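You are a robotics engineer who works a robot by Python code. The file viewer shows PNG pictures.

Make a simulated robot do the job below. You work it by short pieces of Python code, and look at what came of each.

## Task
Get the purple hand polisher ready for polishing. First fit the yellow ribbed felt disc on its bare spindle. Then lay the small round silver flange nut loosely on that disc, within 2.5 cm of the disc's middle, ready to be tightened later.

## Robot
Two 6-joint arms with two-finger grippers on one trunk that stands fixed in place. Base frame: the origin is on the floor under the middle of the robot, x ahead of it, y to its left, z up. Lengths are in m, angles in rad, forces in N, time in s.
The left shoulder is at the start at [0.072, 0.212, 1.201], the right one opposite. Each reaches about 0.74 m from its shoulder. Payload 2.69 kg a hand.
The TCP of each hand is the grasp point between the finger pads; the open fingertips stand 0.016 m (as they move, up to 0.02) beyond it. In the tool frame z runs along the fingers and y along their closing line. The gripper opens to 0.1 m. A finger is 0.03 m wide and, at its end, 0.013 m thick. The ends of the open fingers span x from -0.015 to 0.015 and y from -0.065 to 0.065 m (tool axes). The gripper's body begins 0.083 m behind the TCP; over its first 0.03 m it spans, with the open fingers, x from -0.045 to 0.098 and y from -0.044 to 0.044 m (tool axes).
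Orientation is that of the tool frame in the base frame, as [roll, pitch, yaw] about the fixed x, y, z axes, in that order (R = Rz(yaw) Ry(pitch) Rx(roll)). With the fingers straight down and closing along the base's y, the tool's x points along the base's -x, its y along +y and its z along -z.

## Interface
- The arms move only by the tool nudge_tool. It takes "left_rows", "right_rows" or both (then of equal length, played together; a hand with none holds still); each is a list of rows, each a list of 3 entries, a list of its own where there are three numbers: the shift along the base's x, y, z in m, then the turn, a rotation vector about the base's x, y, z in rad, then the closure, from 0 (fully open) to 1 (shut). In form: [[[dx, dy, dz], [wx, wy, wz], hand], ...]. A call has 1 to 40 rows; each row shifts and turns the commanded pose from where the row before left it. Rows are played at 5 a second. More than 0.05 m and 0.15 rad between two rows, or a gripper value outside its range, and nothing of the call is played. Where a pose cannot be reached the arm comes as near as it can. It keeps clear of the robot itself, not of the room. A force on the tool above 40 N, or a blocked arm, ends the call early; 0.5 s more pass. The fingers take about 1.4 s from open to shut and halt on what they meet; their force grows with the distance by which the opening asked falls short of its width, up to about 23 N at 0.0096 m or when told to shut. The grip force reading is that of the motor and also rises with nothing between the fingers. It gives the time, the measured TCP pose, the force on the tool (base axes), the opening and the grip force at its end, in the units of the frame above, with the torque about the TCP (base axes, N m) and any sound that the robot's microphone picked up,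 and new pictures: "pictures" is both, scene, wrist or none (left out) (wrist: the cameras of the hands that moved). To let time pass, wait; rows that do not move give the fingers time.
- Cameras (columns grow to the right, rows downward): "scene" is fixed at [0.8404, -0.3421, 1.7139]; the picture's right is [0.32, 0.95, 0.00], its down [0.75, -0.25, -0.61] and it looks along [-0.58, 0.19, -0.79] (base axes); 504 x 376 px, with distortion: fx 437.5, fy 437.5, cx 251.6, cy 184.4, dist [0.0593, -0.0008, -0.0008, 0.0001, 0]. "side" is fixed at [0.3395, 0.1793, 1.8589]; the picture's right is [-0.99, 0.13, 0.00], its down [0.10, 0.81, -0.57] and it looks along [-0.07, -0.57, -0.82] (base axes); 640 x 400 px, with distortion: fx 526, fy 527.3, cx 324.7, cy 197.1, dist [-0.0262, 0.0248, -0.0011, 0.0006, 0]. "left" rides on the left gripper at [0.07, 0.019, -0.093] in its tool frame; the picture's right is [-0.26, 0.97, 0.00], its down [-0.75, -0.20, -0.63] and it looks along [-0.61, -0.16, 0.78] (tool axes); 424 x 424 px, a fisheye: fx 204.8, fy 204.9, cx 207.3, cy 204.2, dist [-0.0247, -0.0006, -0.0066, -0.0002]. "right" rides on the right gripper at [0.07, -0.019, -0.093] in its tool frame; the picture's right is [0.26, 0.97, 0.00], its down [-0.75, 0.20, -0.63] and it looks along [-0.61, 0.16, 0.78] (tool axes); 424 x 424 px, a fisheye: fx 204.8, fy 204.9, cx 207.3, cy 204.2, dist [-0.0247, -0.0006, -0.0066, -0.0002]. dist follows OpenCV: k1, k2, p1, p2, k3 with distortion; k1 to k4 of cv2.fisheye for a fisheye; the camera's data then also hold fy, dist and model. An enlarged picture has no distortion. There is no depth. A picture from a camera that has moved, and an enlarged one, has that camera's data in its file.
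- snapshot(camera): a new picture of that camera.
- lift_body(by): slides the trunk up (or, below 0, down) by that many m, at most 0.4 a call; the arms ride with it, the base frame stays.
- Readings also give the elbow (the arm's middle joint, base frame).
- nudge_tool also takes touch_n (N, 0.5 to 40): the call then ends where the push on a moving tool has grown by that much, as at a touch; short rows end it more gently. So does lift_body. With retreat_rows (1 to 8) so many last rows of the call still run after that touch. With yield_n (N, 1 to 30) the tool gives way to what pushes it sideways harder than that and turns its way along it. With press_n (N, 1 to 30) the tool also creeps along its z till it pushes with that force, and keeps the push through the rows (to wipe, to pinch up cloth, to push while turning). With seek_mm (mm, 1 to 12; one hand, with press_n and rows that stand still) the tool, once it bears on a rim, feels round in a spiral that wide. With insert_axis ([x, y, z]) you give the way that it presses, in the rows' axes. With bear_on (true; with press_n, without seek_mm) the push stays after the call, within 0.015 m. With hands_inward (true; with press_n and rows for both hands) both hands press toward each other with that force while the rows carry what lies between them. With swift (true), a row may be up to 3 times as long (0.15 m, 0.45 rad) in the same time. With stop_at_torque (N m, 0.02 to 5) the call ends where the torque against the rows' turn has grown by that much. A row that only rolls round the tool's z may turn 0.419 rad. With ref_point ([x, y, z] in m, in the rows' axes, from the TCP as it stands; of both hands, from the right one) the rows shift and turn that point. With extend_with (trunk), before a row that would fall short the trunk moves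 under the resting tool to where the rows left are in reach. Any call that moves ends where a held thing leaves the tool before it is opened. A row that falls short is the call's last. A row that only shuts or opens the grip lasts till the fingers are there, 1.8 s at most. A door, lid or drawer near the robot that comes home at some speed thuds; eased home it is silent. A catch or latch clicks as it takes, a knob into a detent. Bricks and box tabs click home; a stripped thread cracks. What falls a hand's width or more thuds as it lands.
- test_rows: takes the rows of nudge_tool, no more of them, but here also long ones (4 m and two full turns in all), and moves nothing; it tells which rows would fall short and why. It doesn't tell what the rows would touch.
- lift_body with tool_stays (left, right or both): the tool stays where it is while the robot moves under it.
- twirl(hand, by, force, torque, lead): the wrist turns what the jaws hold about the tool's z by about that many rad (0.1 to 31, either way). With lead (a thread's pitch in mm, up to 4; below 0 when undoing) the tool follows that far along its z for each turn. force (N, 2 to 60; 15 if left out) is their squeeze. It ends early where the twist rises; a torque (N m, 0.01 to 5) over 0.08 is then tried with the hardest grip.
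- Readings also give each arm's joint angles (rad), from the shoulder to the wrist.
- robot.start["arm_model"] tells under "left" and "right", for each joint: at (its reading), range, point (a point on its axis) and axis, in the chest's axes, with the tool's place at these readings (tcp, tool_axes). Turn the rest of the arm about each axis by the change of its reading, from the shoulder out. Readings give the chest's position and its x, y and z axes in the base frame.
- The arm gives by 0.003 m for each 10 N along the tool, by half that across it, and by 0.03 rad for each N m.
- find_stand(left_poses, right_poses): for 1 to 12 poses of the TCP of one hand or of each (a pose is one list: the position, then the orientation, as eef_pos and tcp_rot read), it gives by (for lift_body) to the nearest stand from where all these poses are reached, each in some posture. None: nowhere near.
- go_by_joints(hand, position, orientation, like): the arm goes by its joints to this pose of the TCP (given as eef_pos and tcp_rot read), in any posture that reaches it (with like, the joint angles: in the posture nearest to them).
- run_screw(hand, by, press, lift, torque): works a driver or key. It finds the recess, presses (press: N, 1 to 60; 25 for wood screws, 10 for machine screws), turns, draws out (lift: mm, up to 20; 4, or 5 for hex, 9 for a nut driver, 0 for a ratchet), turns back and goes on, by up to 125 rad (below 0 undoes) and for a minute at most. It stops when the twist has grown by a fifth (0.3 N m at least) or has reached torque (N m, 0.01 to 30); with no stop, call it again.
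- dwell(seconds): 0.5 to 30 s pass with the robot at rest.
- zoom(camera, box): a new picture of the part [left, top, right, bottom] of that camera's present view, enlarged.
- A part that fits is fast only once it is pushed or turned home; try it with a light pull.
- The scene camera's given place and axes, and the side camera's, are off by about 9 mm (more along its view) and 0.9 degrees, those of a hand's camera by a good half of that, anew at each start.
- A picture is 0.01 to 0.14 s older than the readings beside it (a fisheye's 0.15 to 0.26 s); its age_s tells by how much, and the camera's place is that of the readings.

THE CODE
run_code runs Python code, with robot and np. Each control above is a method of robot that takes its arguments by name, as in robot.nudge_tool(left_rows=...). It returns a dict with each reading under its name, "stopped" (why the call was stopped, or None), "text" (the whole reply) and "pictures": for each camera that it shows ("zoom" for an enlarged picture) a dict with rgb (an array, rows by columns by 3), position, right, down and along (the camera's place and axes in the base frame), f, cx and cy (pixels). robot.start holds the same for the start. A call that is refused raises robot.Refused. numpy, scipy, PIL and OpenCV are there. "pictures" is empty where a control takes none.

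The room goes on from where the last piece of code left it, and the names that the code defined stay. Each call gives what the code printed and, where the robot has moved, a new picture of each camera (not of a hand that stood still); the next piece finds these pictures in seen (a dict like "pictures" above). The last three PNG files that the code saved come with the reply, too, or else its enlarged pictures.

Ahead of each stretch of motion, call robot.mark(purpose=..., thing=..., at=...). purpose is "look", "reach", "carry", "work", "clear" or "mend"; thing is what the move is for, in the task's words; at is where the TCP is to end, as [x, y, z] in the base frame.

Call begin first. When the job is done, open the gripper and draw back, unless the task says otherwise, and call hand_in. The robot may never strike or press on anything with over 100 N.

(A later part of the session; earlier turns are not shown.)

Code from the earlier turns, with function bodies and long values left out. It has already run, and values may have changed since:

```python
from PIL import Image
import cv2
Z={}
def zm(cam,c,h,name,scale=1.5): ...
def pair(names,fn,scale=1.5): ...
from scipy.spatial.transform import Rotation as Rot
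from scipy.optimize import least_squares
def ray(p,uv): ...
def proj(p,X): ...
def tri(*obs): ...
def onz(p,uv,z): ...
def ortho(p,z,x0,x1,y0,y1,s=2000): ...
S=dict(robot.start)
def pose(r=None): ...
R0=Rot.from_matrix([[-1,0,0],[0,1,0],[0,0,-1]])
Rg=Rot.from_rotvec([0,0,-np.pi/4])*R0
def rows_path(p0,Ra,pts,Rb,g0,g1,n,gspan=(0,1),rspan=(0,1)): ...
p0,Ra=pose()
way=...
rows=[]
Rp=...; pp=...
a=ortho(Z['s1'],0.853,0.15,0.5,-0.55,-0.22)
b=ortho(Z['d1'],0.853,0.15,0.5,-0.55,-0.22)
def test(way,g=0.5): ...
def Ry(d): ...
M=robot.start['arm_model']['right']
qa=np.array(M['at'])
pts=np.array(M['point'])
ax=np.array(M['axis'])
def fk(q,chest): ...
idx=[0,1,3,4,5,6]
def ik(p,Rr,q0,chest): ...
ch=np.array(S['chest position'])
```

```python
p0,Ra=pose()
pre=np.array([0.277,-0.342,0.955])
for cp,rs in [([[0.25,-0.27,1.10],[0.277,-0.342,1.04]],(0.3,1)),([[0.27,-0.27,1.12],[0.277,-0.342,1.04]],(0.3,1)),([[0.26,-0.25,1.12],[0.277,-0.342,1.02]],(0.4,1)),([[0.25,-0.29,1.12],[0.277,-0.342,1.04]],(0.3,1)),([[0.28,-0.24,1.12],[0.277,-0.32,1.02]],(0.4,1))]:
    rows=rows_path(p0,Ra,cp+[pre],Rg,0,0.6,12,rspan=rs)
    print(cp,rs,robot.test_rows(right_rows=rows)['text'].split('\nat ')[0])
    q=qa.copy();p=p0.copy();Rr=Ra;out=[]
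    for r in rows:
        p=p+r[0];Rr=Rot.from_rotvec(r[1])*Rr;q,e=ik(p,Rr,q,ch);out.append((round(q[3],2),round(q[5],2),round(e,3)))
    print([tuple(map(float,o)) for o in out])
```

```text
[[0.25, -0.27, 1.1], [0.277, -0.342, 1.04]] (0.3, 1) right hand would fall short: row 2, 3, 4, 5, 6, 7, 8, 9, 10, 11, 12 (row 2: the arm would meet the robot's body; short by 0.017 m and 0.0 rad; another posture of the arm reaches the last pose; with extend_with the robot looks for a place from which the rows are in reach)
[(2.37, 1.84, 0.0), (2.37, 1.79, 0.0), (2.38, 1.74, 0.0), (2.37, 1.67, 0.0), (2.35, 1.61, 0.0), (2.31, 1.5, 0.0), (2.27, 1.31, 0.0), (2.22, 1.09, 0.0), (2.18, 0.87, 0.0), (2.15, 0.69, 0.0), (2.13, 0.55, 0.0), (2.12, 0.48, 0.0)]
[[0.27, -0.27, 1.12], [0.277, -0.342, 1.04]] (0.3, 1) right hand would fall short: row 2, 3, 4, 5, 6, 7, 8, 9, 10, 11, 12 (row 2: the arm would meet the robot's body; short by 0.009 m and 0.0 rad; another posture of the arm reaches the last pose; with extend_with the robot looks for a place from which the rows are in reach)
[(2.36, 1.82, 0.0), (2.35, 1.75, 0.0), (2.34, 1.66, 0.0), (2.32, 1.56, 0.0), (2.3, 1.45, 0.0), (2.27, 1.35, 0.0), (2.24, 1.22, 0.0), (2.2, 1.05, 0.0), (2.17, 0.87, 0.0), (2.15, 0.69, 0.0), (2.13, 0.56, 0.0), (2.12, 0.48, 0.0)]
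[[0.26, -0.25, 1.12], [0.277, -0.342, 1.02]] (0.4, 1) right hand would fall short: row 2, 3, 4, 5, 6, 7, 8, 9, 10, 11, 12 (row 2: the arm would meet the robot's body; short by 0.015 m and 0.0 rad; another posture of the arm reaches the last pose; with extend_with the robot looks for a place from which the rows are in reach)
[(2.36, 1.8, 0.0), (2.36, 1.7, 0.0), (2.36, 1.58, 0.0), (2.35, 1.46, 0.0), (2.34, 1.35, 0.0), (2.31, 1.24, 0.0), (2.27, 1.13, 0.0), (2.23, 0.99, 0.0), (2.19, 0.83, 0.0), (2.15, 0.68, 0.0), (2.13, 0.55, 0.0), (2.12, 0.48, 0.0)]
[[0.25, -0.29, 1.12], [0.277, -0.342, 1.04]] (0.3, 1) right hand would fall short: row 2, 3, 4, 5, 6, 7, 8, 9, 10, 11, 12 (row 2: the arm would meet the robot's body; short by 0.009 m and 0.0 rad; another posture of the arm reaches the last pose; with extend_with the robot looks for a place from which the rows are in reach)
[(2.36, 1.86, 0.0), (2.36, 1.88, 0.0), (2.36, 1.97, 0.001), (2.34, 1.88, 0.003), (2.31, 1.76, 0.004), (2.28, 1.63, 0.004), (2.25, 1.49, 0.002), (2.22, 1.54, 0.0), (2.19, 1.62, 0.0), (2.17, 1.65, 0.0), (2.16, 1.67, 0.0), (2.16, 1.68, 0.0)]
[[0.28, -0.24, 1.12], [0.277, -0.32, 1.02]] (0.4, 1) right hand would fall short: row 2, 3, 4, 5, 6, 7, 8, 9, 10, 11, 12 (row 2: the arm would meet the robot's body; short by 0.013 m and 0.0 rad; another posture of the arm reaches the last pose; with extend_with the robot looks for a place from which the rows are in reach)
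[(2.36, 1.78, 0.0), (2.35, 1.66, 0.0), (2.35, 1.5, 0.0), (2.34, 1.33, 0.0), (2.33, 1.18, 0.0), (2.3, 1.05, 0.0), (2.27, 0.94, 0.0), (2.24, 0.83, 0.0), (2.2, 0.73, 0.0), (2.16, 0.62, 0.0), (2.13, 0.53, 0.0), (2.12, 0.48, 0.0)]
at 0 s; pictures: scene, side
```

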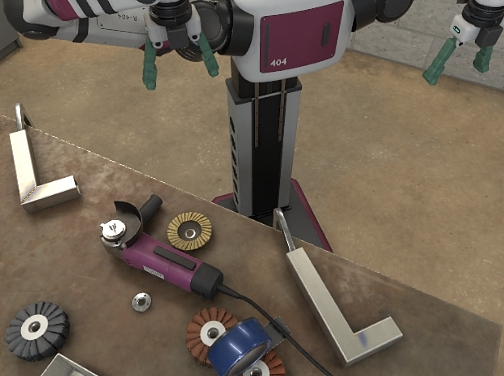

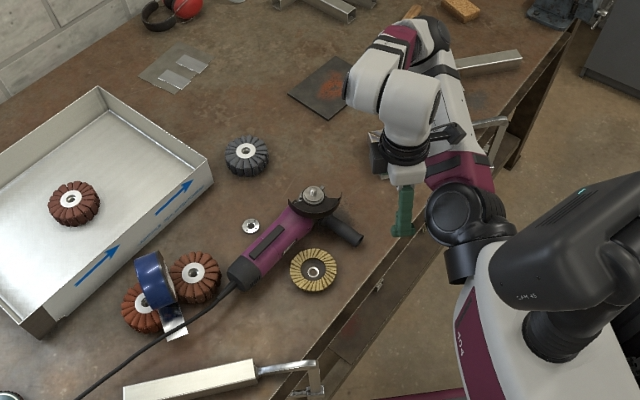

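```python
for tgt in [np.array([0.277,-0.342,1.02]),np.array([0.28,-0.335,1.0])]:
    qg,e=ik(tgt,Rg,[-0.008,1.3513,0.,2.155,-1.759,1.6847,-1.7859],ch);print(qg,e)
    for u in np.linspace(0,1,9):
        a,B,J=fk(qa+(qg-qa)*u,ch);print(a,B[:,2],'cam',a+B@[0.07,-0.019,-0.093])
```

```text
[ 0.0271  1.6695  0.      2.1638 -1.4744  1.537  -1.758 ] 1.9090635193138235e-12
[ 0.1763 -0.2699  1.1952] [ 0.  0. -1.] cam [ 0.1063 -0.2889  1.2882]
[ 0.1972 -0.2716  1.1811] [ 0.0009  0.0239 -0.9997] cam [ 0.1256 -0.286   1.2738]
[ 0.2167 -0.2754  1.1645] [ 0.003   0.0416 -0.9991] cam [ 0.1441 -0.2843  1.257 ]
[ 0.2344 -0.2813  1.1454] [ 0.0057  0.0526 -0.9986] cam [ 0.1614 -0.284   1.2379]
[ 0.2497 -0.2894  1.1239] [ 0.0082  0.0564 -0.9984] cam [ 0.177  -0.2851  1.2167]
[ 0.2621 -0.2996  1.1002] [ 0.0098  0.053  -0.9985] cam [ 0.1906 -0.2879  1.1933]
[ 0.2711 -0.3118  1.0748] [ 0.0095  0.0423 -0.9991] cam [ 0.2016 -0.2923  1.168 ]
[ 0.2762 -0.326   1.0479] [ 0.0065  0.0245 -0.9997] cam [ 0.2096 -0.2983  1.1412]
[ 0.277 -0.342  1.02 ] [ 0.  0. -1.] cam [ 0.2141 -0.3059  1.113 ]
[ 0.1013  1.4599  0.      2.1775 -1.6054  1.7125 -1.7165] 4.349928745270035e-09
[ 0.1763 -0.2699  1.1952] [ 0.  0. -1.] cam [ 0.1063 -0.2889  1.2882]
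[ 0.1988 -0.2742  1.1792] [ 0.0054  0.0152 -0.9999] cam [ 0.1269 -0.2885  1.2716]
[ 0.2195 -0.2794  1.1604] [ 0.0102  0.0275 -0.9996] cam [ 0.1463 -0.2884  1.2525]
[ 0.2379 -0.2856  1.139 ] [ 0.0141  0.036  -0.9993] cam [ 0.1641 -0.2886  1.2309]
[ 0.2536 -0.2931  1.1151] [ 0.0167  0.0401 -0.9991] cam [ 0.1799 -0.2893  1.2071]
[ 0.2662 -0.3017  1.0889] [ 0.0173  0.0389 -0.9991] cam [ 0.1935 -0.2906  1.1812]
[ 0.275  -0.3117  1.0607] [ 0.0152  0.0319 -0.9994] cam [ 0.2045 -0.2926  1.1533]
[ 0.2798 -0.3228  1.031 ] [ 0.0097  0.019  -0.9998] cam [ 0.2125 -0.2954  1.1239]
[ 0.28  -0.335  1.   ] [ 0. -0. -1.] cam [ 0.2171 -0.2989  1.093 ]
at 0 s; pictures: none, as the robot has not moved
```

```python
H=[]  # history of (readings, pictures)
tgt=np.array([0.277,-0.342,1.0])
qg,e=ik(tgt,Rg,[-0.008,1.3513,0.,2.155,-1.759,1.6847,-1.7859],ch)
robot.mark(purpose='reach',thing='yellow ribbed felt disc',at=[0.277,-0.342,0.875])
S=robot.go_by_joints(hand='right',position=tgt.tolist(),orientation=Rg.as_euler('xyz').tolist(),like=qg.tolist())
print(S['text'])
```

```text
t: 2.0
left_eef_pos: [0.2703, 0.2876, 1.1278]
left_tcp_rot: [-3.141, 0.001, -3.141]
left_wrist_force: [-0.5, 0.7, 0.1]
left_torque: [-0.02, -0.03, 0.0]
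left_width: 0.0998
left_finger_force: 0.1
left_joint angles: [0.096, 2.274, 0.0, 2.196, -0.92, 1.262, -2.625]
left_elbow: [0.0873, 0.4271, 1.388]
right_eef_pos: [0.2769, -0.3412, 0.9999]
right_tcp_rot: [-3.141, 0.0, 2.354]
right_wrist_force: [-0.3, -0.8, 0.9]
right_torque: [0.04, 0.02, 0.01]
right_width: 0.1
right_finger_force: 0.1
right_joint angles: [0.024, 1.56, 0.0, 2.168, -1.566, 1.597, -1.749]
right_elbow: [0.0998, -0.501, 1.1975]
trunk travel left (down, up): [-0.759, 0.181]
chest position: [-0.0005, -0.0004, 1.2008]
chest axes: [[1.0, -0.0001, 0.0001], [0.0001, 1.0, -0.0002], [-0.0001, 0.0002, 1.0]]
at 2 s; pictures: scene, right, side
```

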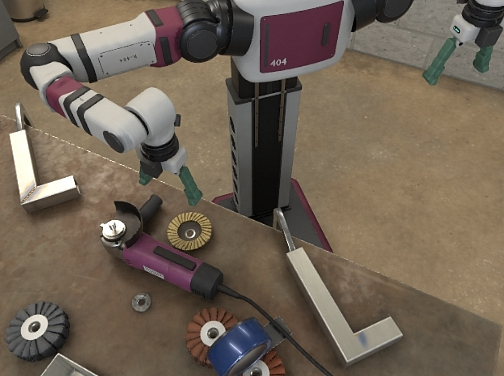

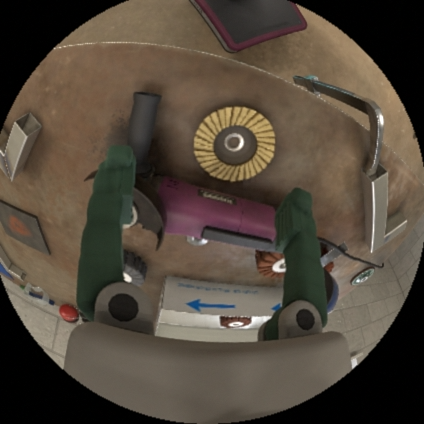

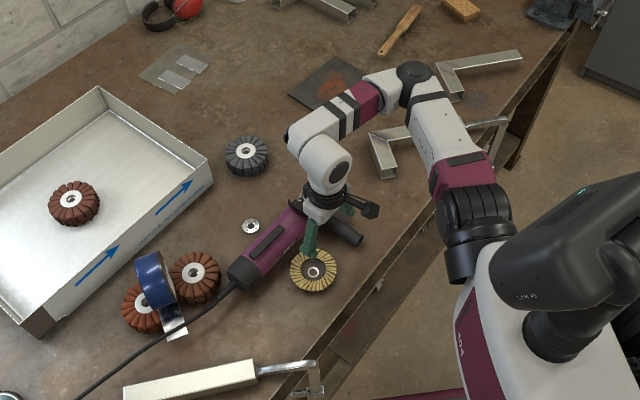

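```python
H.append((dict(S),dict(seen)))
zm('scene',(170,180),64,'s_f1');zm('side',(328,228),66,'d_f1')
pair(['s_f1','d_f1'],'f1.png',1.6)
zm('right',(234,143),100,'r_disc1');zm('right',(170,190),170,'r_w1')
pair(['r_disc1','r_w1'],'r1.png',1.8)
for n in ['s_f1','d_f1','r_disc1','r_w1']:
    v=Z[n];print(n,v['rgb'].shape,{a:b for a,b in v.items() if a!='rgb'})
print({a:b for a,b in seen['right'].items() if a!='rgb'})
```

```text
s_f1 (376, 504, 3) {'position': array([ 0.8404, -0.3421,  1.7139]), 'right': array([0.3178, 0.9482, 0.    ]), 'down': array([ 0.7529, -0.2523, -0.6078]), 'along': array([-0.5763,  0.1931, -0.7941]), 'f': 2574.4, 'cx': 730.1, 'cy': 213.9, 'age_s': 0.068}
d_f1 (397, 640, 3) {'position': array([0.3395, 0.1793, 1.8589]), 'right': array([-0.9918,  0.1276,  0.    ]), 'down': array([ 0.1049,  0.815 , -0.5699]), 'along': array([-0.0727, -0.5652, -0.8217]), 'f': 3168.9, 'cx': 300.1, 'cy': 12.5, 'age_s': 0.089}
r_disc1 (424, 424, 3) {'position': array([ 0.2155, -0.3052,  1.0932]), 'right': array([ 0.5042,  0.8636, -0.0003]), 'down': array([ 0.6711, -0.3916,  0.6295]), 'along': array([ 0.5436, -0.3176, -0.777 ]), 'f': 714.1, 'cx': 97.9, 'cy': 463.1, 'age_s': 0.2}
r_w1 (424, 424, 3) {'position': array([ 0.2155, -0.3052,  1.0932]), 'right': array([ 0.5042,  0.8636, -0.0003]), 'down': array([ 0.6711, -0.3916,  0.6295]), 'along': array([ 0.5436, -0.3176, -0.777 ]), 'f': 405.2, 'cx': 315.3, 'cy': 253.2, 'age_s': 0.2}
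{'position': array([ 0.2155, -0.3052,  1.0932]), 'right': array([ 0.5042,  0.8636, -0.0003]), 'down': array([ 0.6711, -0.3916,  0.6295]), 'along': array([ 0.5436, -0.3176, -0.777 ]), 'f': 204.8, 'cx': 207.3, 'cy': 204.2, 'fy': 204.9, 'dist': array([-0.0247, -0.0006, -0.0066, -0.0002]), 'model': 'fisheye', 'age_s': 0.2}
at 2 s; pictures: f1.png, r1.png
```

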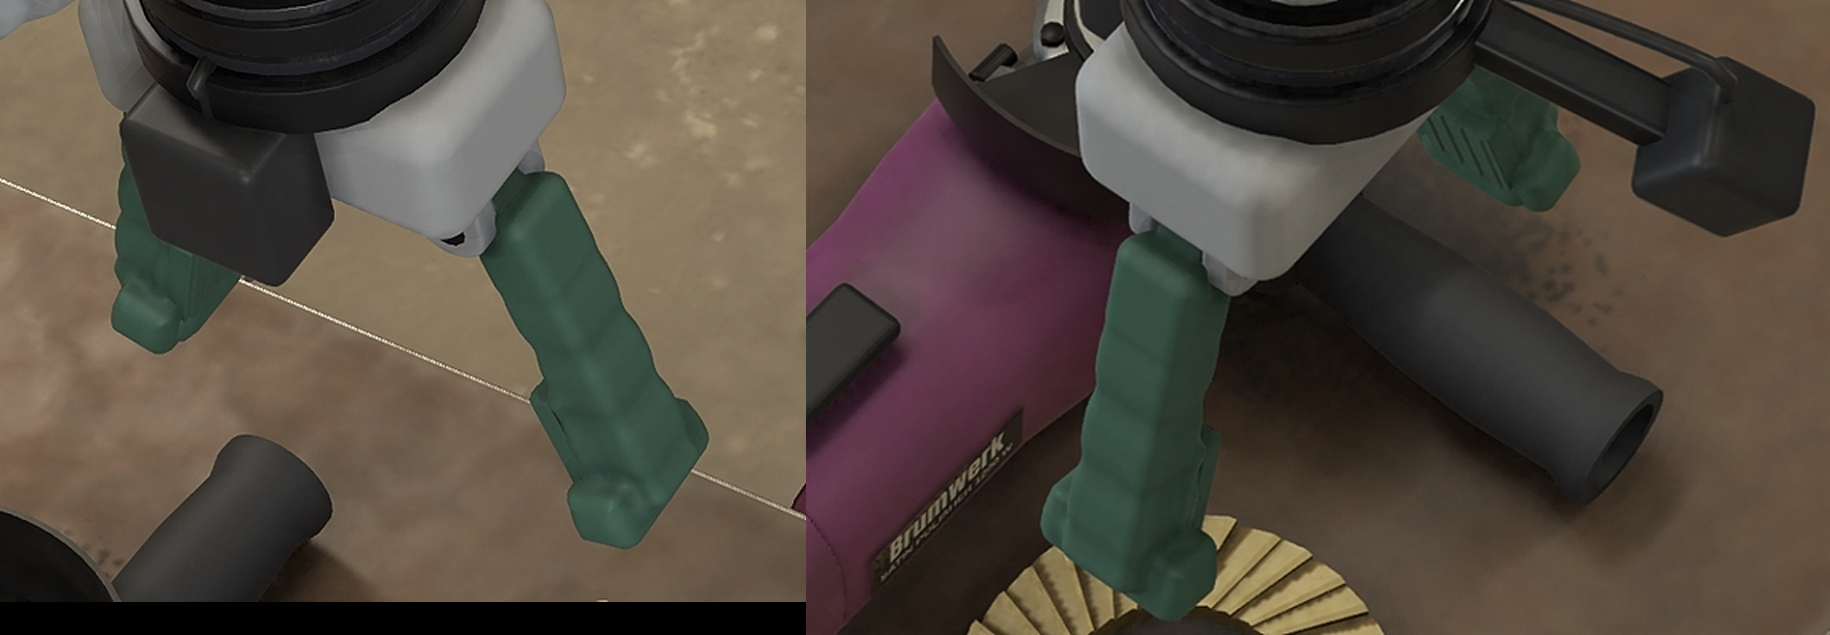

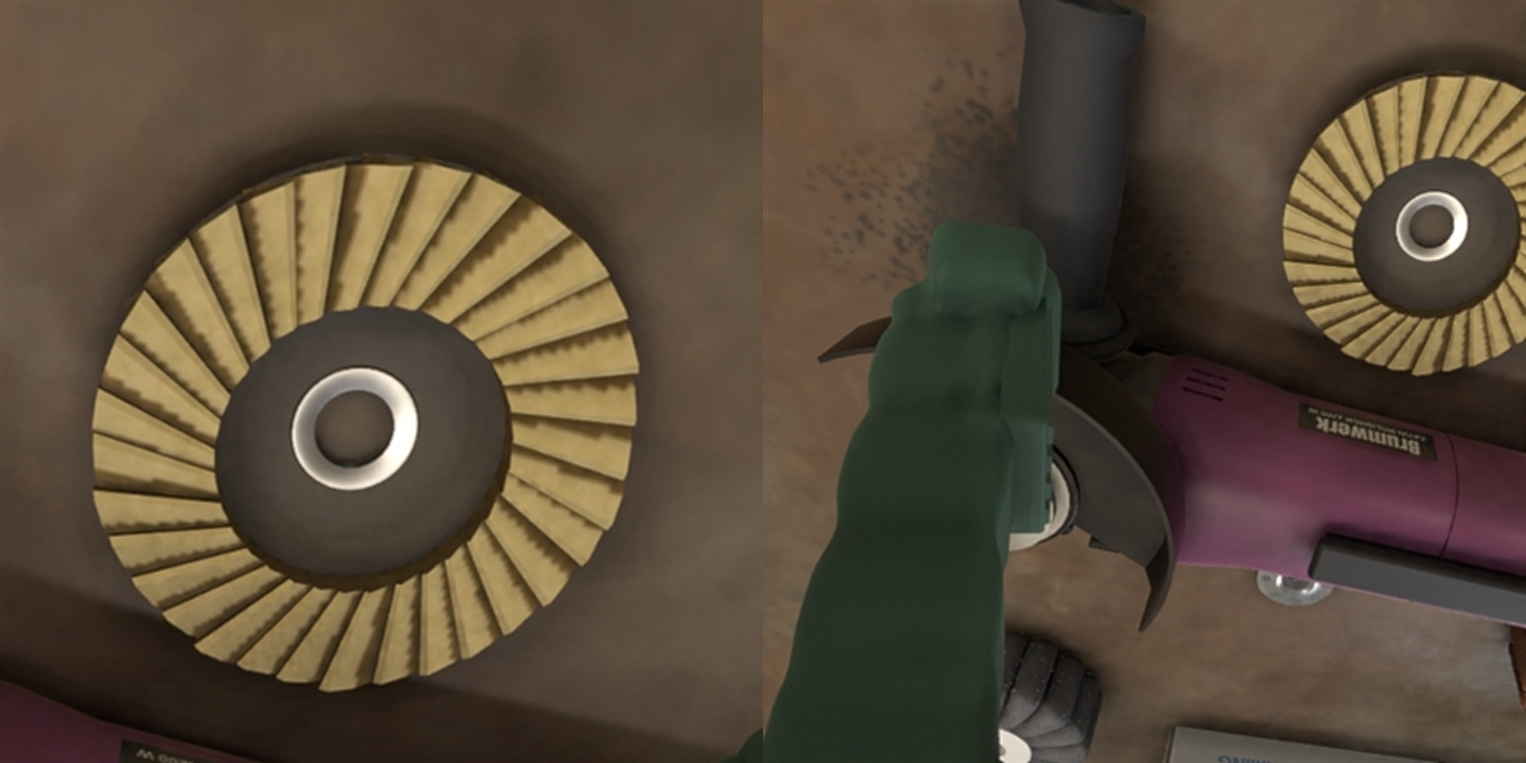

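```python
def tool2w(r,X):
    p,Rr=pose(r);return Rr.apply(np.atleast_2d(X))+p
def draw(p,segs,scale=1.6,col=(255,0,0)):
    im=cv2.resize(p['rgb'],None,fx=scale,fy=scale,interpolation=cv2.INTER_CUBIC)
    for s in segs:
        uv=(proj(p,s)+0.5)*scale-0.5
        cv2.polylines(im,[np.round(uv*16).astype(np.int32)],False,col,1,cv2.LINE_AA,4)
    return im
def side(ims,fn):
    Hh=max(i.shape[0] for i in ims)
    Image.fromarray(np.hstack([np.pad(i,((0,Hh-i.shape[0]),(0,0),(0,0))) for i in ims])).save(fn)
def tipbox(r):
    out=[]
    for s in (1,-1):
        for z,dy in ((0.016,0),(0.004,-0.002)):
            out.append(tool2w(r,[[-.015,s*(.052+dy),z],[.015,s*(.052+dy),z],[.015,s*(.065+dy),z],[-.015,s*(.065+dy),z],[-.015,s*(.052+dy),z]]))
    return out
side([draw(Z['s_f1'],tipbox(S)),draw(Z['d_f1'],tipbox(S))],'a.png')
side([draw(Z['s_f'],tipbox(robot.start)),draw(Z['d_f'],tipbox(robot.start))],'b.png')
zm('right',(115,190),110,'r_fa');zm('right',(297,220),110,'r_fb')
side([draw(Z['r_fa'],tipbox(S)),draw(Z['r_fb'],tipbox(S))],'c.png')
print(onz(Z['r_disc1'],((355+.5)/1.8-.5,(428.5+.5)/1.8-.5),0.86))
```

```text
[ 0.3116 -0.3229  0.86  ]
at 2 s; pictures: a.png, b.png, c.png
```

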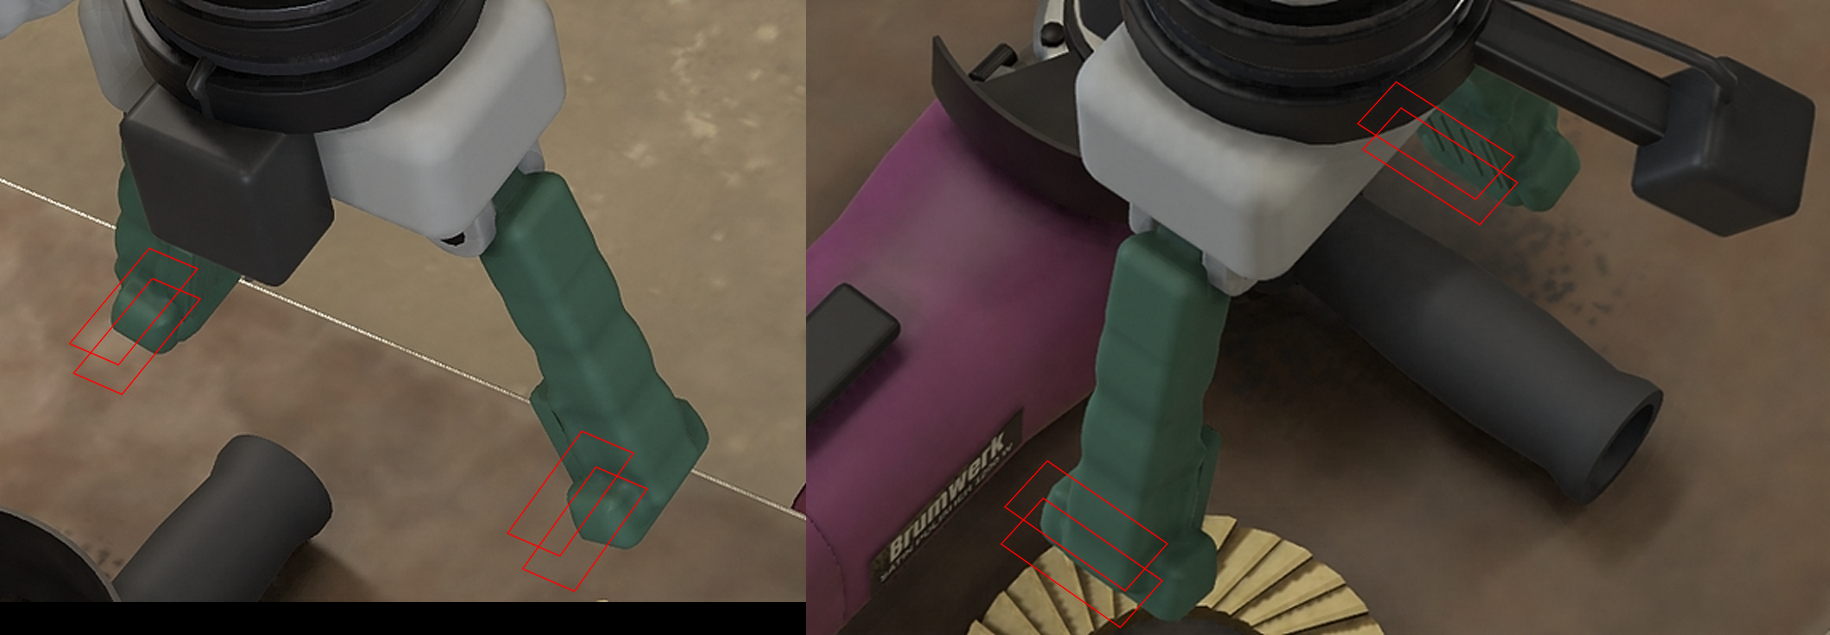

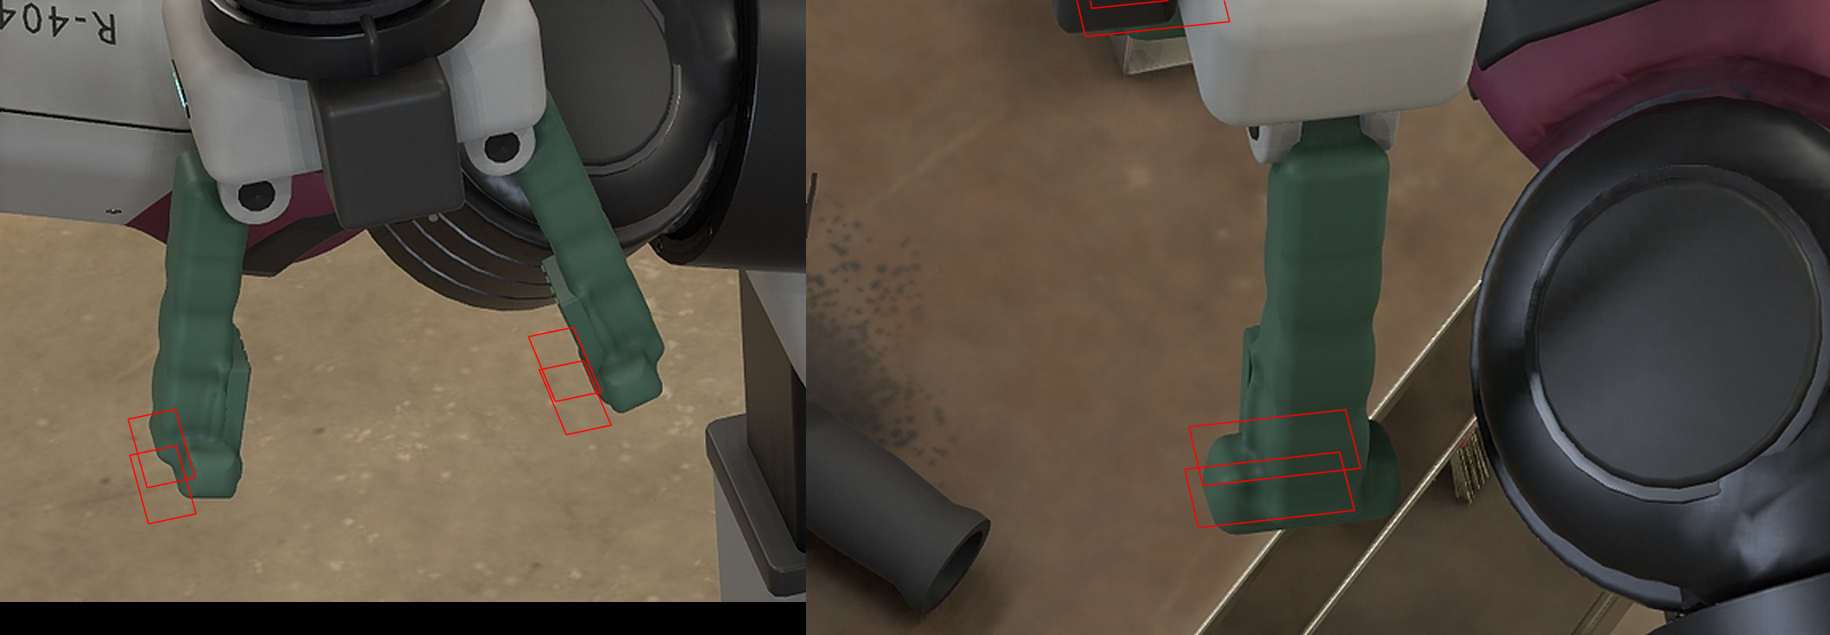

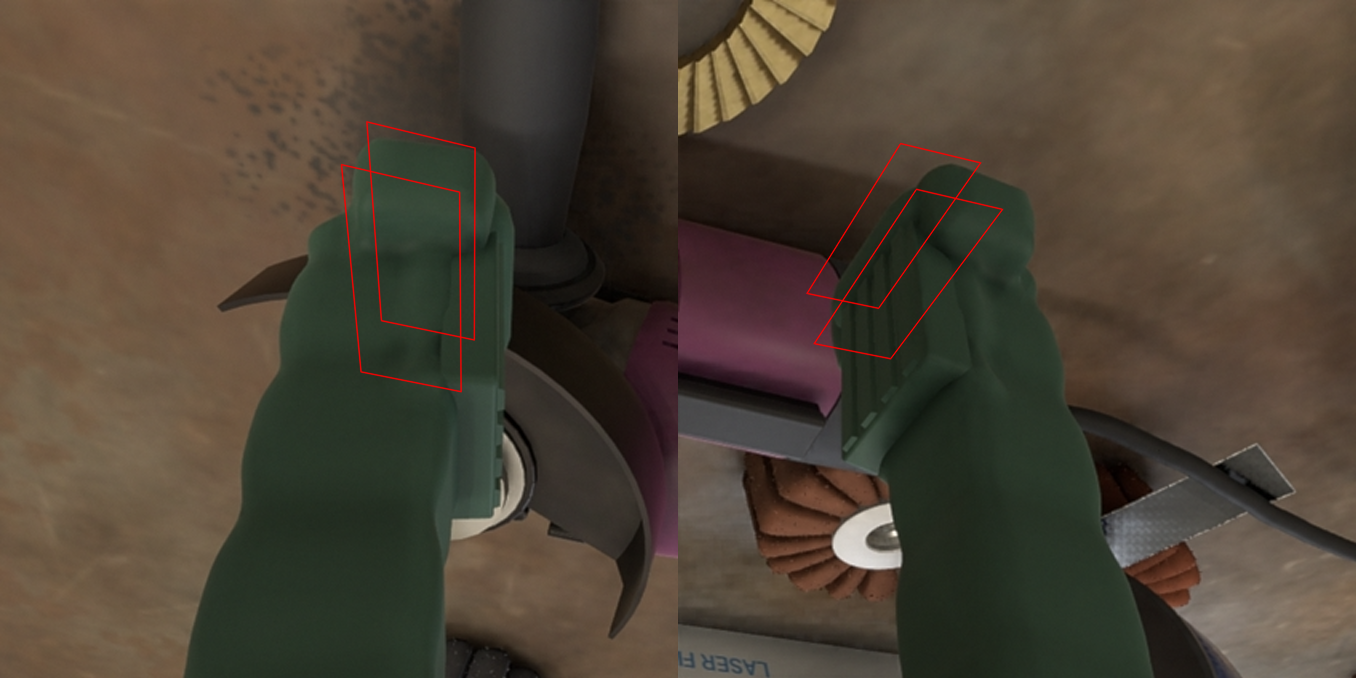

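```python
zm('right',(124,308),60,'r_pa');zm('right',(305,319),60,'r_pb')
pair(['r_pa','r_pb'],'a.png',1.6)
zm('right',(225,215),120,'r_body1');zm('right',(150,225),70,'r_guard1')
pair(['r_body1','r_guard1'],'b.png',2)
zm('scene',(175,258),50,'s_pad');zm('side',(268,242),50,'d_pad')
pair(['s_pad','d_pad'],'c.png',1.6)
```

```text
at 2 s; pictures: a.png, b.png, c.png
```

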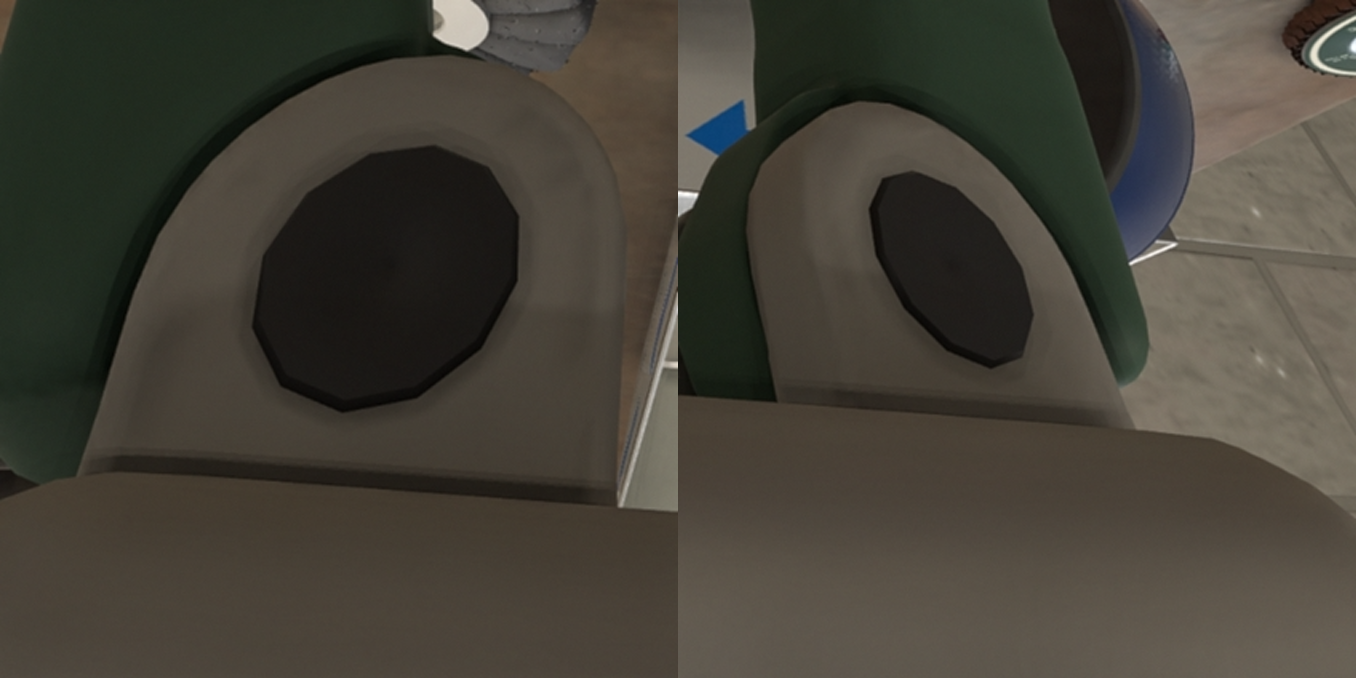

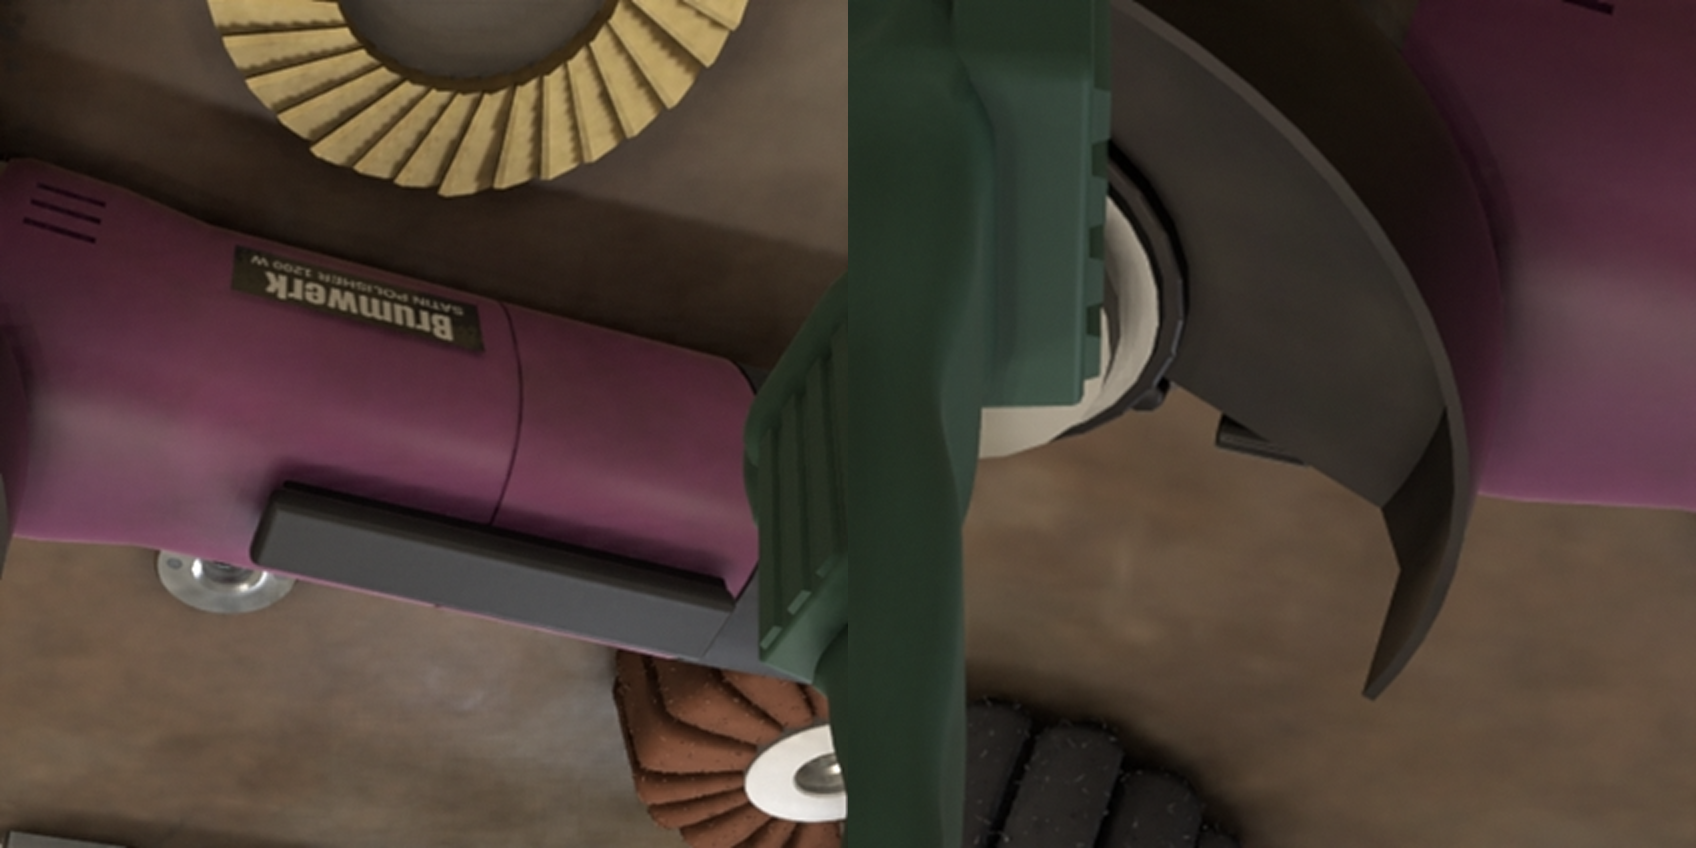

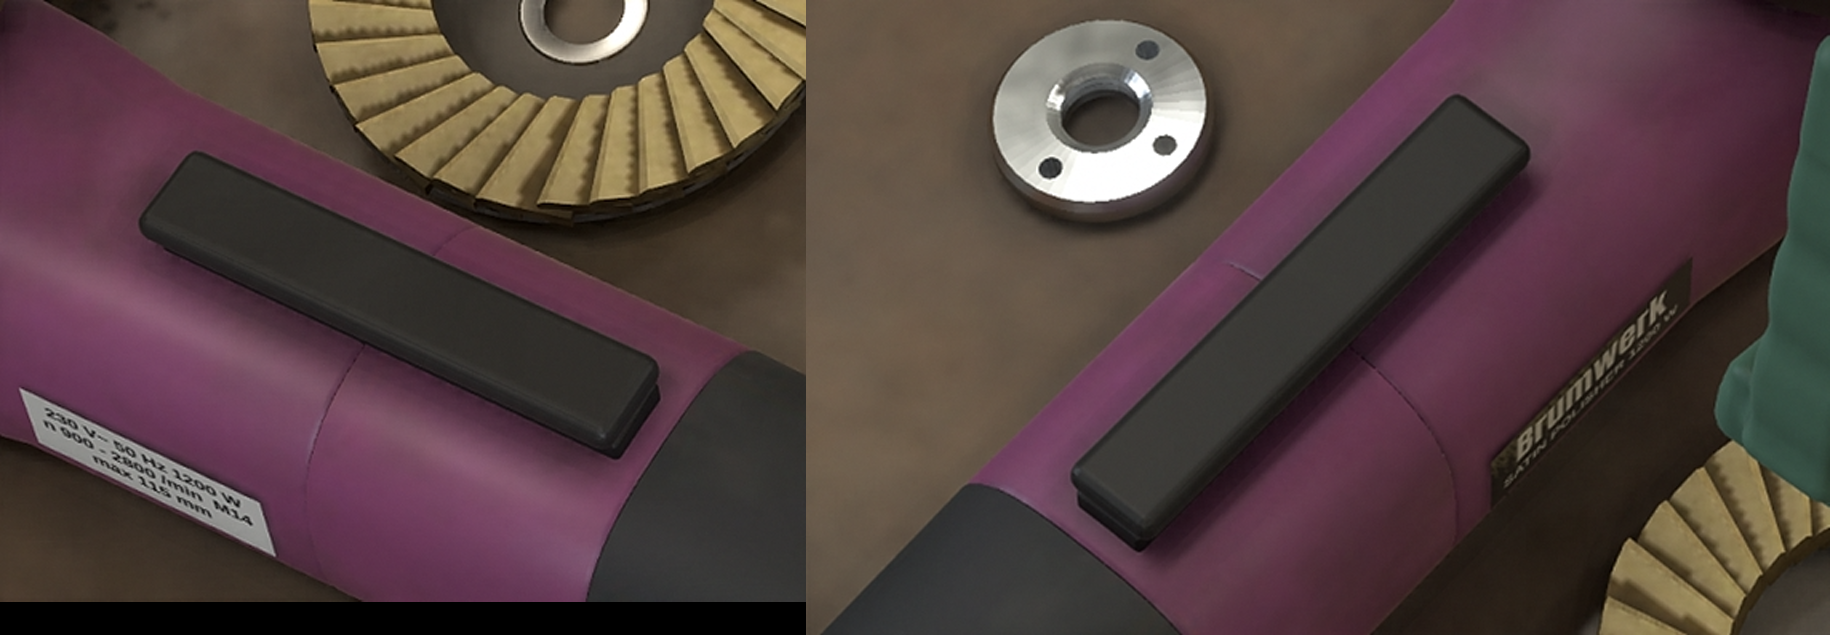

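```python
def px(u,v,s=1,off=0): return np.array([(u-off+.5)/s-.5,(v+.5)/s-.5])
def camof(n): return {'s':'scene','d':'side','r':'right'}[n[0]]
CORR={c:np.zeros(6) for c in ['scene','side','right']}
def fix(p,c,corr=None):
    d=(corr or CORR)[c]
    B=np.stack([p['right'],p['down'],p['along']],1)
    U,_,Vt=np.linalg.svd(B);B=U@Vt
    B2=B@Rot.from_rotvec(d[:3]).as_matrix()
    q=dict(p);q['position']=p['position']+B@d[3:];q['right'],q['down'],q['along']=B2.T
    return q
def C(n): return fix(Z[n],camof(n))
S0=robot.start;S1=H[0][0]
# world obs: (point, picture, uv, sigma m)
W=[('hole','s_disc2',px(356,157,1.4),.0002),('hole','d_disc2',px(1158.5,88.5,1.4,706),.0002),('hole','r_disc1',px(355,428.5,1.8),.0002),
('gA','s_t',px(24,221,1.4),.0004),('gA','d_t',px(1069,44,1.4,706),.0004),('gA','r_fa',px(220,307,1.6),.0004),
('gB','s_sp',px(279,298),.0005),('gB','d_f1',px(937,37,1.6,806),.0004),('gB','r_guard1',px(1369,696,2,848),.0004),
('nh1','s_nut2',px(410,151,1.4),.0002),('nh2','s_nut2',px(214,230,1.4),.0002),('nh3','s_nut2',px(467,327,1.4),.0002),
('nh1','d_nut2',px(1260,329.5,1.4,706),.0002),('nh2','d_nut2',px(1231,168.5,1.4,706),.0002),('nh3','d_nut2',px(1066.5,369,1.4,706),.0002),('nh2','r_body1',px(175,563,2),.0005),
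('l1','d_pad',px(1691,259,1.6,806),.0004),('l1','r_body1',px(232,291,2),.0004),('l2','d_pad',px(1492,462,1.6,806),.0004),('l2','r_body1',px(483,352,2),.0004),
('lev','s_sp2',px(148,155,1.4),.0004),('lev','d_sp2',px(1349,144,1.4,706),.0004),('lev2','s_sp2',px(113,194,1.4),.0004),('lev2','d_sp2',px(1304,114,1.4,706),.0004),
('fl','s_sp2',px(357,244,1.4),.0004),('fl','d_sp2',px(1144,272,1.4,706),.0004),
('p1','s_pad',px(193,157,1.6),.0006),('p1','d_pad',px(1522,150,1.6,806),.0006),('p3','s_pad',px(651,365,1.6),.0006),('p3','d_pad',px(1140,524,1.6,806),.0006)]
# tool obs: (point, signs, picture, reading, uv, sigma)
T=[('pin',(1,-1),'r_pa',S1,px(391,266,1.6),.0002),('pin',(1,1),'r_pb',S1,px(954,264,1.6,678),.0002),
('pin',(-1,-1),'s_f',S0,px(224,171,1.4),.0005),('pin',(-1,1),'s_f',S0,px(439,128,1.4),.0005),('pin',(-1,1),'s_f1',S1,px(456,233,1.6),.0008),
('lobe',(-1,-1),'s_f',S0,px(183,419,1.4),.001),('lobe',(-1,1),'s_f',S0,px(554,338,1.4),.001),('lobe',(-1,-1),'s_f1',S1,px(138,322,1.6),.001),('lobe',(-1,1),'s_f1',S1,px(598,517,1.6),.001),
('lobe',(1,1),'d_f1',S1,px(1190,582,1.6,806),.001),('lobe',(1,-1),'d_f1',S1,px(1557,172,1.6,806),.001),('lobe',(-1,1),'d_f',S0,px(1068,426,1.4,706),.0015),
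('lobe',(1,-1),'r_fa',S1,px(422,178,1.6),.001),('lobe',(1,1),'r_fb',S1,px(983,212,1.6,678),.001)]
TP0={'pin':([0.013,0.03,-0.075],[.01,.01,.02]),'lobe':([0.015,0.0575,0.0095],[.0005,.001,.001])}
def BA(verbose=True):
    global CORR,WP,TP
    wn=sorted({w[0] for w in W});tn=sorted(TP0);cams=['scene','side','right']
    x0=[np.concatenate([CORR[c] for c in cams])]
    for n in wn: x0.append(tri(*[(C(w[1]),w[2]) for w in W if w[0]==n])[0])
    for n in tn: x0.append(TP0[n][0])
    x0=np.concatenate(x0)
    def un(x):
        return {c:x[6*i:6*i+6] for i,c in enumerate(cams)},{n:x[18+3*i:21+3*i] for i,n in enumerate(wn)},{n:x[18+3*len(wn)+3*i:21+3*len(wn)+3*i] for i,n in enumerate(tn)}
    def res(x,show=False):
        co,wp,tp=un(x);r=[];cache={}
        def one(pn,X,uv,sg,lab):
            if pn not in cache: cache[pn]=fix(Z[pn],camof(pn),co)
            p=cache[pn];e=(proj(p,X)[0]-uv)/p['f']*((X-p['position'])@p['along'])
            if show: print(lab,pn,np.round(e*1000,2))
            r.extend(e/sg)
        for n,pn,uv,sg in W: one(pn,wp[n],uv,sg,n)
        for n,s,pn,rd,uv,sg in T: one(pn,tool2w(rd,tp[n]*[s[0],s[1],1])[0],uv,sg,n)
        for c in cams:
            k=0.6 if c=='right' else 1
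            r.extend(co[c]/(k*np.array([.009,.009,.009,.005,.005,.008])))
        for n in tn: r.extend((tp[n]-TP0[n][0])/TP0[n][1])
        return np.array(r)
    s=least_squares(res,x0,loss='soft_l1',f_scale=2,x_scale=0.001)
    CORR,WP,TP=un(s.x)
    if verbose: res(s.x,True)
    cov=np.linalg.inv(s.jac.T@s.jac);sd=un(np.sqrt(np.diag(cov)))
    print(CORR,TP)
    for n in wn: print(n,WP[n],sd[1][n])
BA()
```

```text
hole s_disc2 [-0.01 -0.02]
hole d_disc2 [0.02 0.06]
hole r_disc1 [-0.03  0.05]
gA s_t [-0.05  0.01]
gA d_t [0.11 0.09]
gA r_fa [0.02 0.1 ]
gB s_sp [ 0.13 -0.08]
gB d_f1 [-0.15  0.  ]
gB r_guard1 [-0.14 -0.05]
nh1 s_nut2 [-0.02 -0.01]
nh2 s_nut2 [-0.02  0.02]
nh3 s_nut2 [-0.04 -0.02]
nh1 d_nut2 [-0.01  0.02]
nh2 d_nut2 [0.04 0.01]
nh3 d_nut2 [-0.02  0.03]
nh2 r_body1 [0.18 0.13]
l1 d_pad [-0.1  -0.29]
l1 r_body1 [ 0.18 -0.23]
l2 d_pad [-0.06 -0.12]
l2 r_body1 [ 0.07 -0.11]
lev s_sp2 [0.03 0.02]
lev d_sp2 [ 0.02 -0.03]
lev2 s_sp2 [0.02 0.01]
lev2 d_sp2 [ 0.01 -0.02]
fl s_sp2 [0.09 0.06]
fl d_sp2 [ 0.05 -0.1 ]
p1 s_pad [0.25 0.16]
p1 d_pad [ 0.15 -0.26]
p3 s_pad [0.13 0.08]
p3 d_pad [ 0.08 -0.13]
pin r_pa [-0.05  0.08]
pin r_pb [-0.02 -0.09]
pin s_f [-0.15 -0.1 ]
pin s_f [0.02 0.22]
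pin s_f1 [-0.71 -0.34]
lobe s_f [ 0.03 -1.15]
lobe s_f [-0.49 -0.28]
lobe s_f1 [1.45 0.33]
lobe s_f1 [0.85 1.22]
lobe d_f1 [-0.09  0.03]
lobe d_f1 [-1.22  1.01]
lobe d_f [ 1.76 -1.06]
lobe r_fa [-0.13  0.21]
lobe r_fb [ 0.82 -0.28]
{'scene': array([-0.008 , -0.0046, -0.0024, -0.0069,  0.0014, -0.0055]), 'side': array([-0.0046, -0.0094,  0.0003, -0.0003, -0.0036, -0.0079]), 'right': array([ 0.0014,  0.006 , -0.0064, -0.0041, -0.0039,  0.0004])} {'lobe': array([0.0155, 0.0594, 0.0094]), 'pin': array([ 0.0111,  0.032 , -0.0702])}
fl [ 0.291  -0.4767  0.9223] [0.0008 0.0008 0.0016]
gA [ 0.2305 -0.4652  0.934 ] [0.0007 0.0007 0.0015]
gB [ 0.3466 -0.4556  0.9431] [0.0007 0.0007 0.0014]
hole [ 0.3104 -0.3245  0.849 ] [0.0006 0.0006 0.0015]
l1 [ 0.3365 -0.3919  0.8874] [0.0008 0.0008 0.0017]
l2 [ 0.3728 -0.3563  0.8892] [0.0008 0.0007 0.0016]
lev [ 0.2639 -0.4996  0.9115] [0.0009 0.0008 0.0017]
lev2 [ 0.2688 -0.5038  0.9128] [0.0009 0.0008 0.0017]
nh1 [ 0.4268 -0.4472  0.8523] [0.0009 0.0008 0.0016]
nh2 [ 0.4288 -0.4677  0.852 ] [0.0009 0.0009 0.0016]
nh3 [ 0.4471 -0.445   0.8521] [0.0009 0.0009 0.0016]
p1 [ 0.3621 -0.3968  0.9205] [0.0008 0.0008 0.0018]
p3 [ 0.4277 -0.3321  0.926 ] [0.0009 0.0009 0.0018]
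at 2 s; pictures: none, as the robot has not moved
```

```python
def basis(n):
    n=np.array(n,float)/np.linalg.norm(n);a=np.cross([0,1,0],n);a/=np.linalg.norm(a);return a,np.cross(n,a),n
def circ(c,r,n=(0,0,1),N=72,a0=0,a1=360):
    a,b,n=basis(n);t=np.radians(np.linspace(a0,a1,N+1))[:,None]
    return np.array(c)+r*(np.cos(t)*a+np.sin(t)*b)
def circ_res(p,uv,c,n,r):
    o,d=ray(p,uv);X=o+d*((c-o)@n)/(d@n);return np.linalg.norm(X-c)-r
def fitcirc(obs,c0,r0,n0=None):
    def f(x):
        n=np.array([x[4],x[5],1]) if n0 is None else np.array(n0,float);n/=np.linalg.norm(n)
        return [circ_res(C(pn),uv,x[:3],n,x[3]) for pn,uv in obs]+[x[4]*1e-6,x[5]*1e-6]
    s=least_squares(f,np.r_[c0,r0,0,0],x_scale=[.001]*4+[.03]*2);return s.x,np.std(s.fun)
inner=[('r_disc1',px(u,v,1.8)) for u,v in [(216,450),(225,405),(250,363),(297,322),(362,305),(420,312),(466,333),(503,385),(510,425),(503,470),(466,545),(420,575),(360,590),(310,586),(250,550),(222,502)]]+\
 [('s_disc2',px(u,v,1.4)) for u,v in [(145,120),(160,190),(205,244),(275,273),(355,278),(430,252),(495,205),(534,155),(544,90)]]+[('d_disc2',px(u,v,1.4,706)) for u,v in [(933,50),(952,138),(1012,200),(1090,235),(1180,238),(1260,217),(1335,160),(1376,70)]]
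print('inner',fitcirc(inner,[0.31,-0.3245,0.86],0.027))
outer=[('r_disc1',px(u,v,1.8)) for u,v in [(93,432),(96,490),(132,577),(194,650),(319,688),(420,676),(503,635),(585,565),(630,480),(638,374),(610,274),(521,196),(413,165),(295,181),(189,239),(117,333)]]+\
 [('s_disc2',px(u,v,1.4)) for u,v in [(10,260),(42,316),(97,359),(209,414),(292,425),(365,420),(497,381),(619,293),(685,192)]]+[('d_disc2',px(u,v,1.4,706)) for u,v in [(750,87),(793,220),(842,287),(960,374),(1042,399),(1205,413),(1352,365),(1478,264),(1547,128)]]
print('outer',fitcirc(outer,[0.31,-0.3245,0.86],0.049))
g=[('s_t',px(u,v,1.4)) for u,v in [(25,217),(90,217),(160,227),(220,254),(270,297),(303,350),(315,410)]]+[('s_sp',px(u,v)) for u,v in [(368,185),(352,230),(320,269),(281,297)]]+[('d_t',px(u,v,1.4,706)) for u,v in [(1072,46),(1062,110),(1030,165),(970,215),(900,245),(800,262),(730,257)]]+[('d_sp',px(u,v,1,504)) for u,v in [(661,192),(690,232),(740,263)]]+[('r_guard1',px(u,v,2,848)) for u,v in [(1140,3),(1270,100),(1370,210),(1450,365),(1470,480),(1445,600),(1374,699)]]
print('guard',fitcirc(g,[0.29,-0.4767,0.94],0.06))
fl=[('s_sp2',px(u,v,1.4)) for u,v in [(170,275),(185,330),(235,373),(320,390),(410,372),(490,320),(535,255),(543,205),(520,145),(470,108),(400,96)]]+[('d_sp2',px(u,v,1.4,706)) for u,v in [(972,270),(990,340),(1050,392),(1140,415),(1230,397),(1295,342),(1316,275),(1295,200),(1230,146),(1150,129),(1060,147),(995,200)]]
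print('flange',fitcirc(fl,WP['fl'],0.02))
tip=[('s_sp2',px(u,v,1.4)) for u,v in [(266,165),(278,188),(310,197),(345,187),(370,163),(376,140),(360,116),(330,110),(295,120),(272,142)]]+[('d_sp2',px(u,v,1.4,706)) for u,v in [(1099,190),(1112,219),(1148,233),(1185,221),(1202,192),(1188,162),(1152,149),(1116,160)]]
print('tip',fitcirc(tip,WP['fl']+[0,0,0.017],0.006))
```

```text
inner (array([ 0.3105, -0.3247,  0.8622,  0.0272, -0.0276,  0.0027]), np.float64(0.000287265775426621))
outer (array([ 0.3104, -0.3246,  0.8638,  0.0497,  0.0139,  0.0063]), np.float64(0.0003827274083283577))
guard (array([ 0.2897, -0.4766,  0.9392,  0.0617, -0.0842,  0.0288]), np.float64(0.00041633397378123757))
flange (array([ 0.2909, -0.4765,  0.9229,  0.0204, -0.0635,  0.0247]), np.float64(0.00024902210830230175))
tip (array([ 0.2898, -0.4761,  0.9395,  0.006 , -0.0605,  0.0116]), np.float64(0.00013448855724195903))
at 2 s; pictures: none, as the robot has not moved
```

```python
def gam(n,g=0.55):
    p=C(n);p['rgb']=(255*(p['rgb']/255.)**g).astype(np.uint8);return p
dc=np.array([0.3104,-0.3246,0])
zm('scene',(190,231),44,'s_disc3');zm('right',(234,143),84,'r_disc2')
segs=[circ(dc+[0,0,z],r) for r,z in [(0.0272,0.8625),(0.0272,0.856),(0.0497,0.8635),(0.0497,0.854)]]
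side([draw(gam('s_disc3'),[],2),draw(gam('r_disc2'),[],2)],'a.png')
side([draw(gam('s_disc3'),segs,2),draw(gam('r_disc2'),segs,2)],'b.png')
def hp(im):
    g=cv2.cvtColor(im,cv2.COLOR_RGB2GRAY).astype(np.float32);return cv2.GaussianBlur(g,(0,0),1)-cv2.GaussianBlur(g,(0,0),6)
for z in np.arange(0.838,0.852,0.001):
    a=hp(ortho(C('r_w1'),z,0.195,0.225,-0.465,-0.435,3000));b=hp(ortho(C('d_t'),z,0.195,0.225,-0.465,-0.435,3000))
    print(round(z,3),np.corrcoef(a.ravel(),b.ravel())[0,1].round(3),end='; ')
side([ortho(C('r_w1'),0.844,0.15,0.3,-0.52,-0.37,3000),ortho(C('d_t'),0.844,0.15,0.3,-0.52,-0.37,3000)],'c.png')
```

```text
0.838 0.78; 0.839 0.834; 0.84 0.879; 0.841 0.913; 0.842 0.932; 0.843 0.94; 0.844 0.935; 0.845 0.915; 0.846 0.887; 0.847 0.844; 0.848 0.794; 0.849 0.741; 0.85 0.681; 0.851 0.611; 0.852 0.528;
at 2 s; pictures: a.png, b.png, c.png
```

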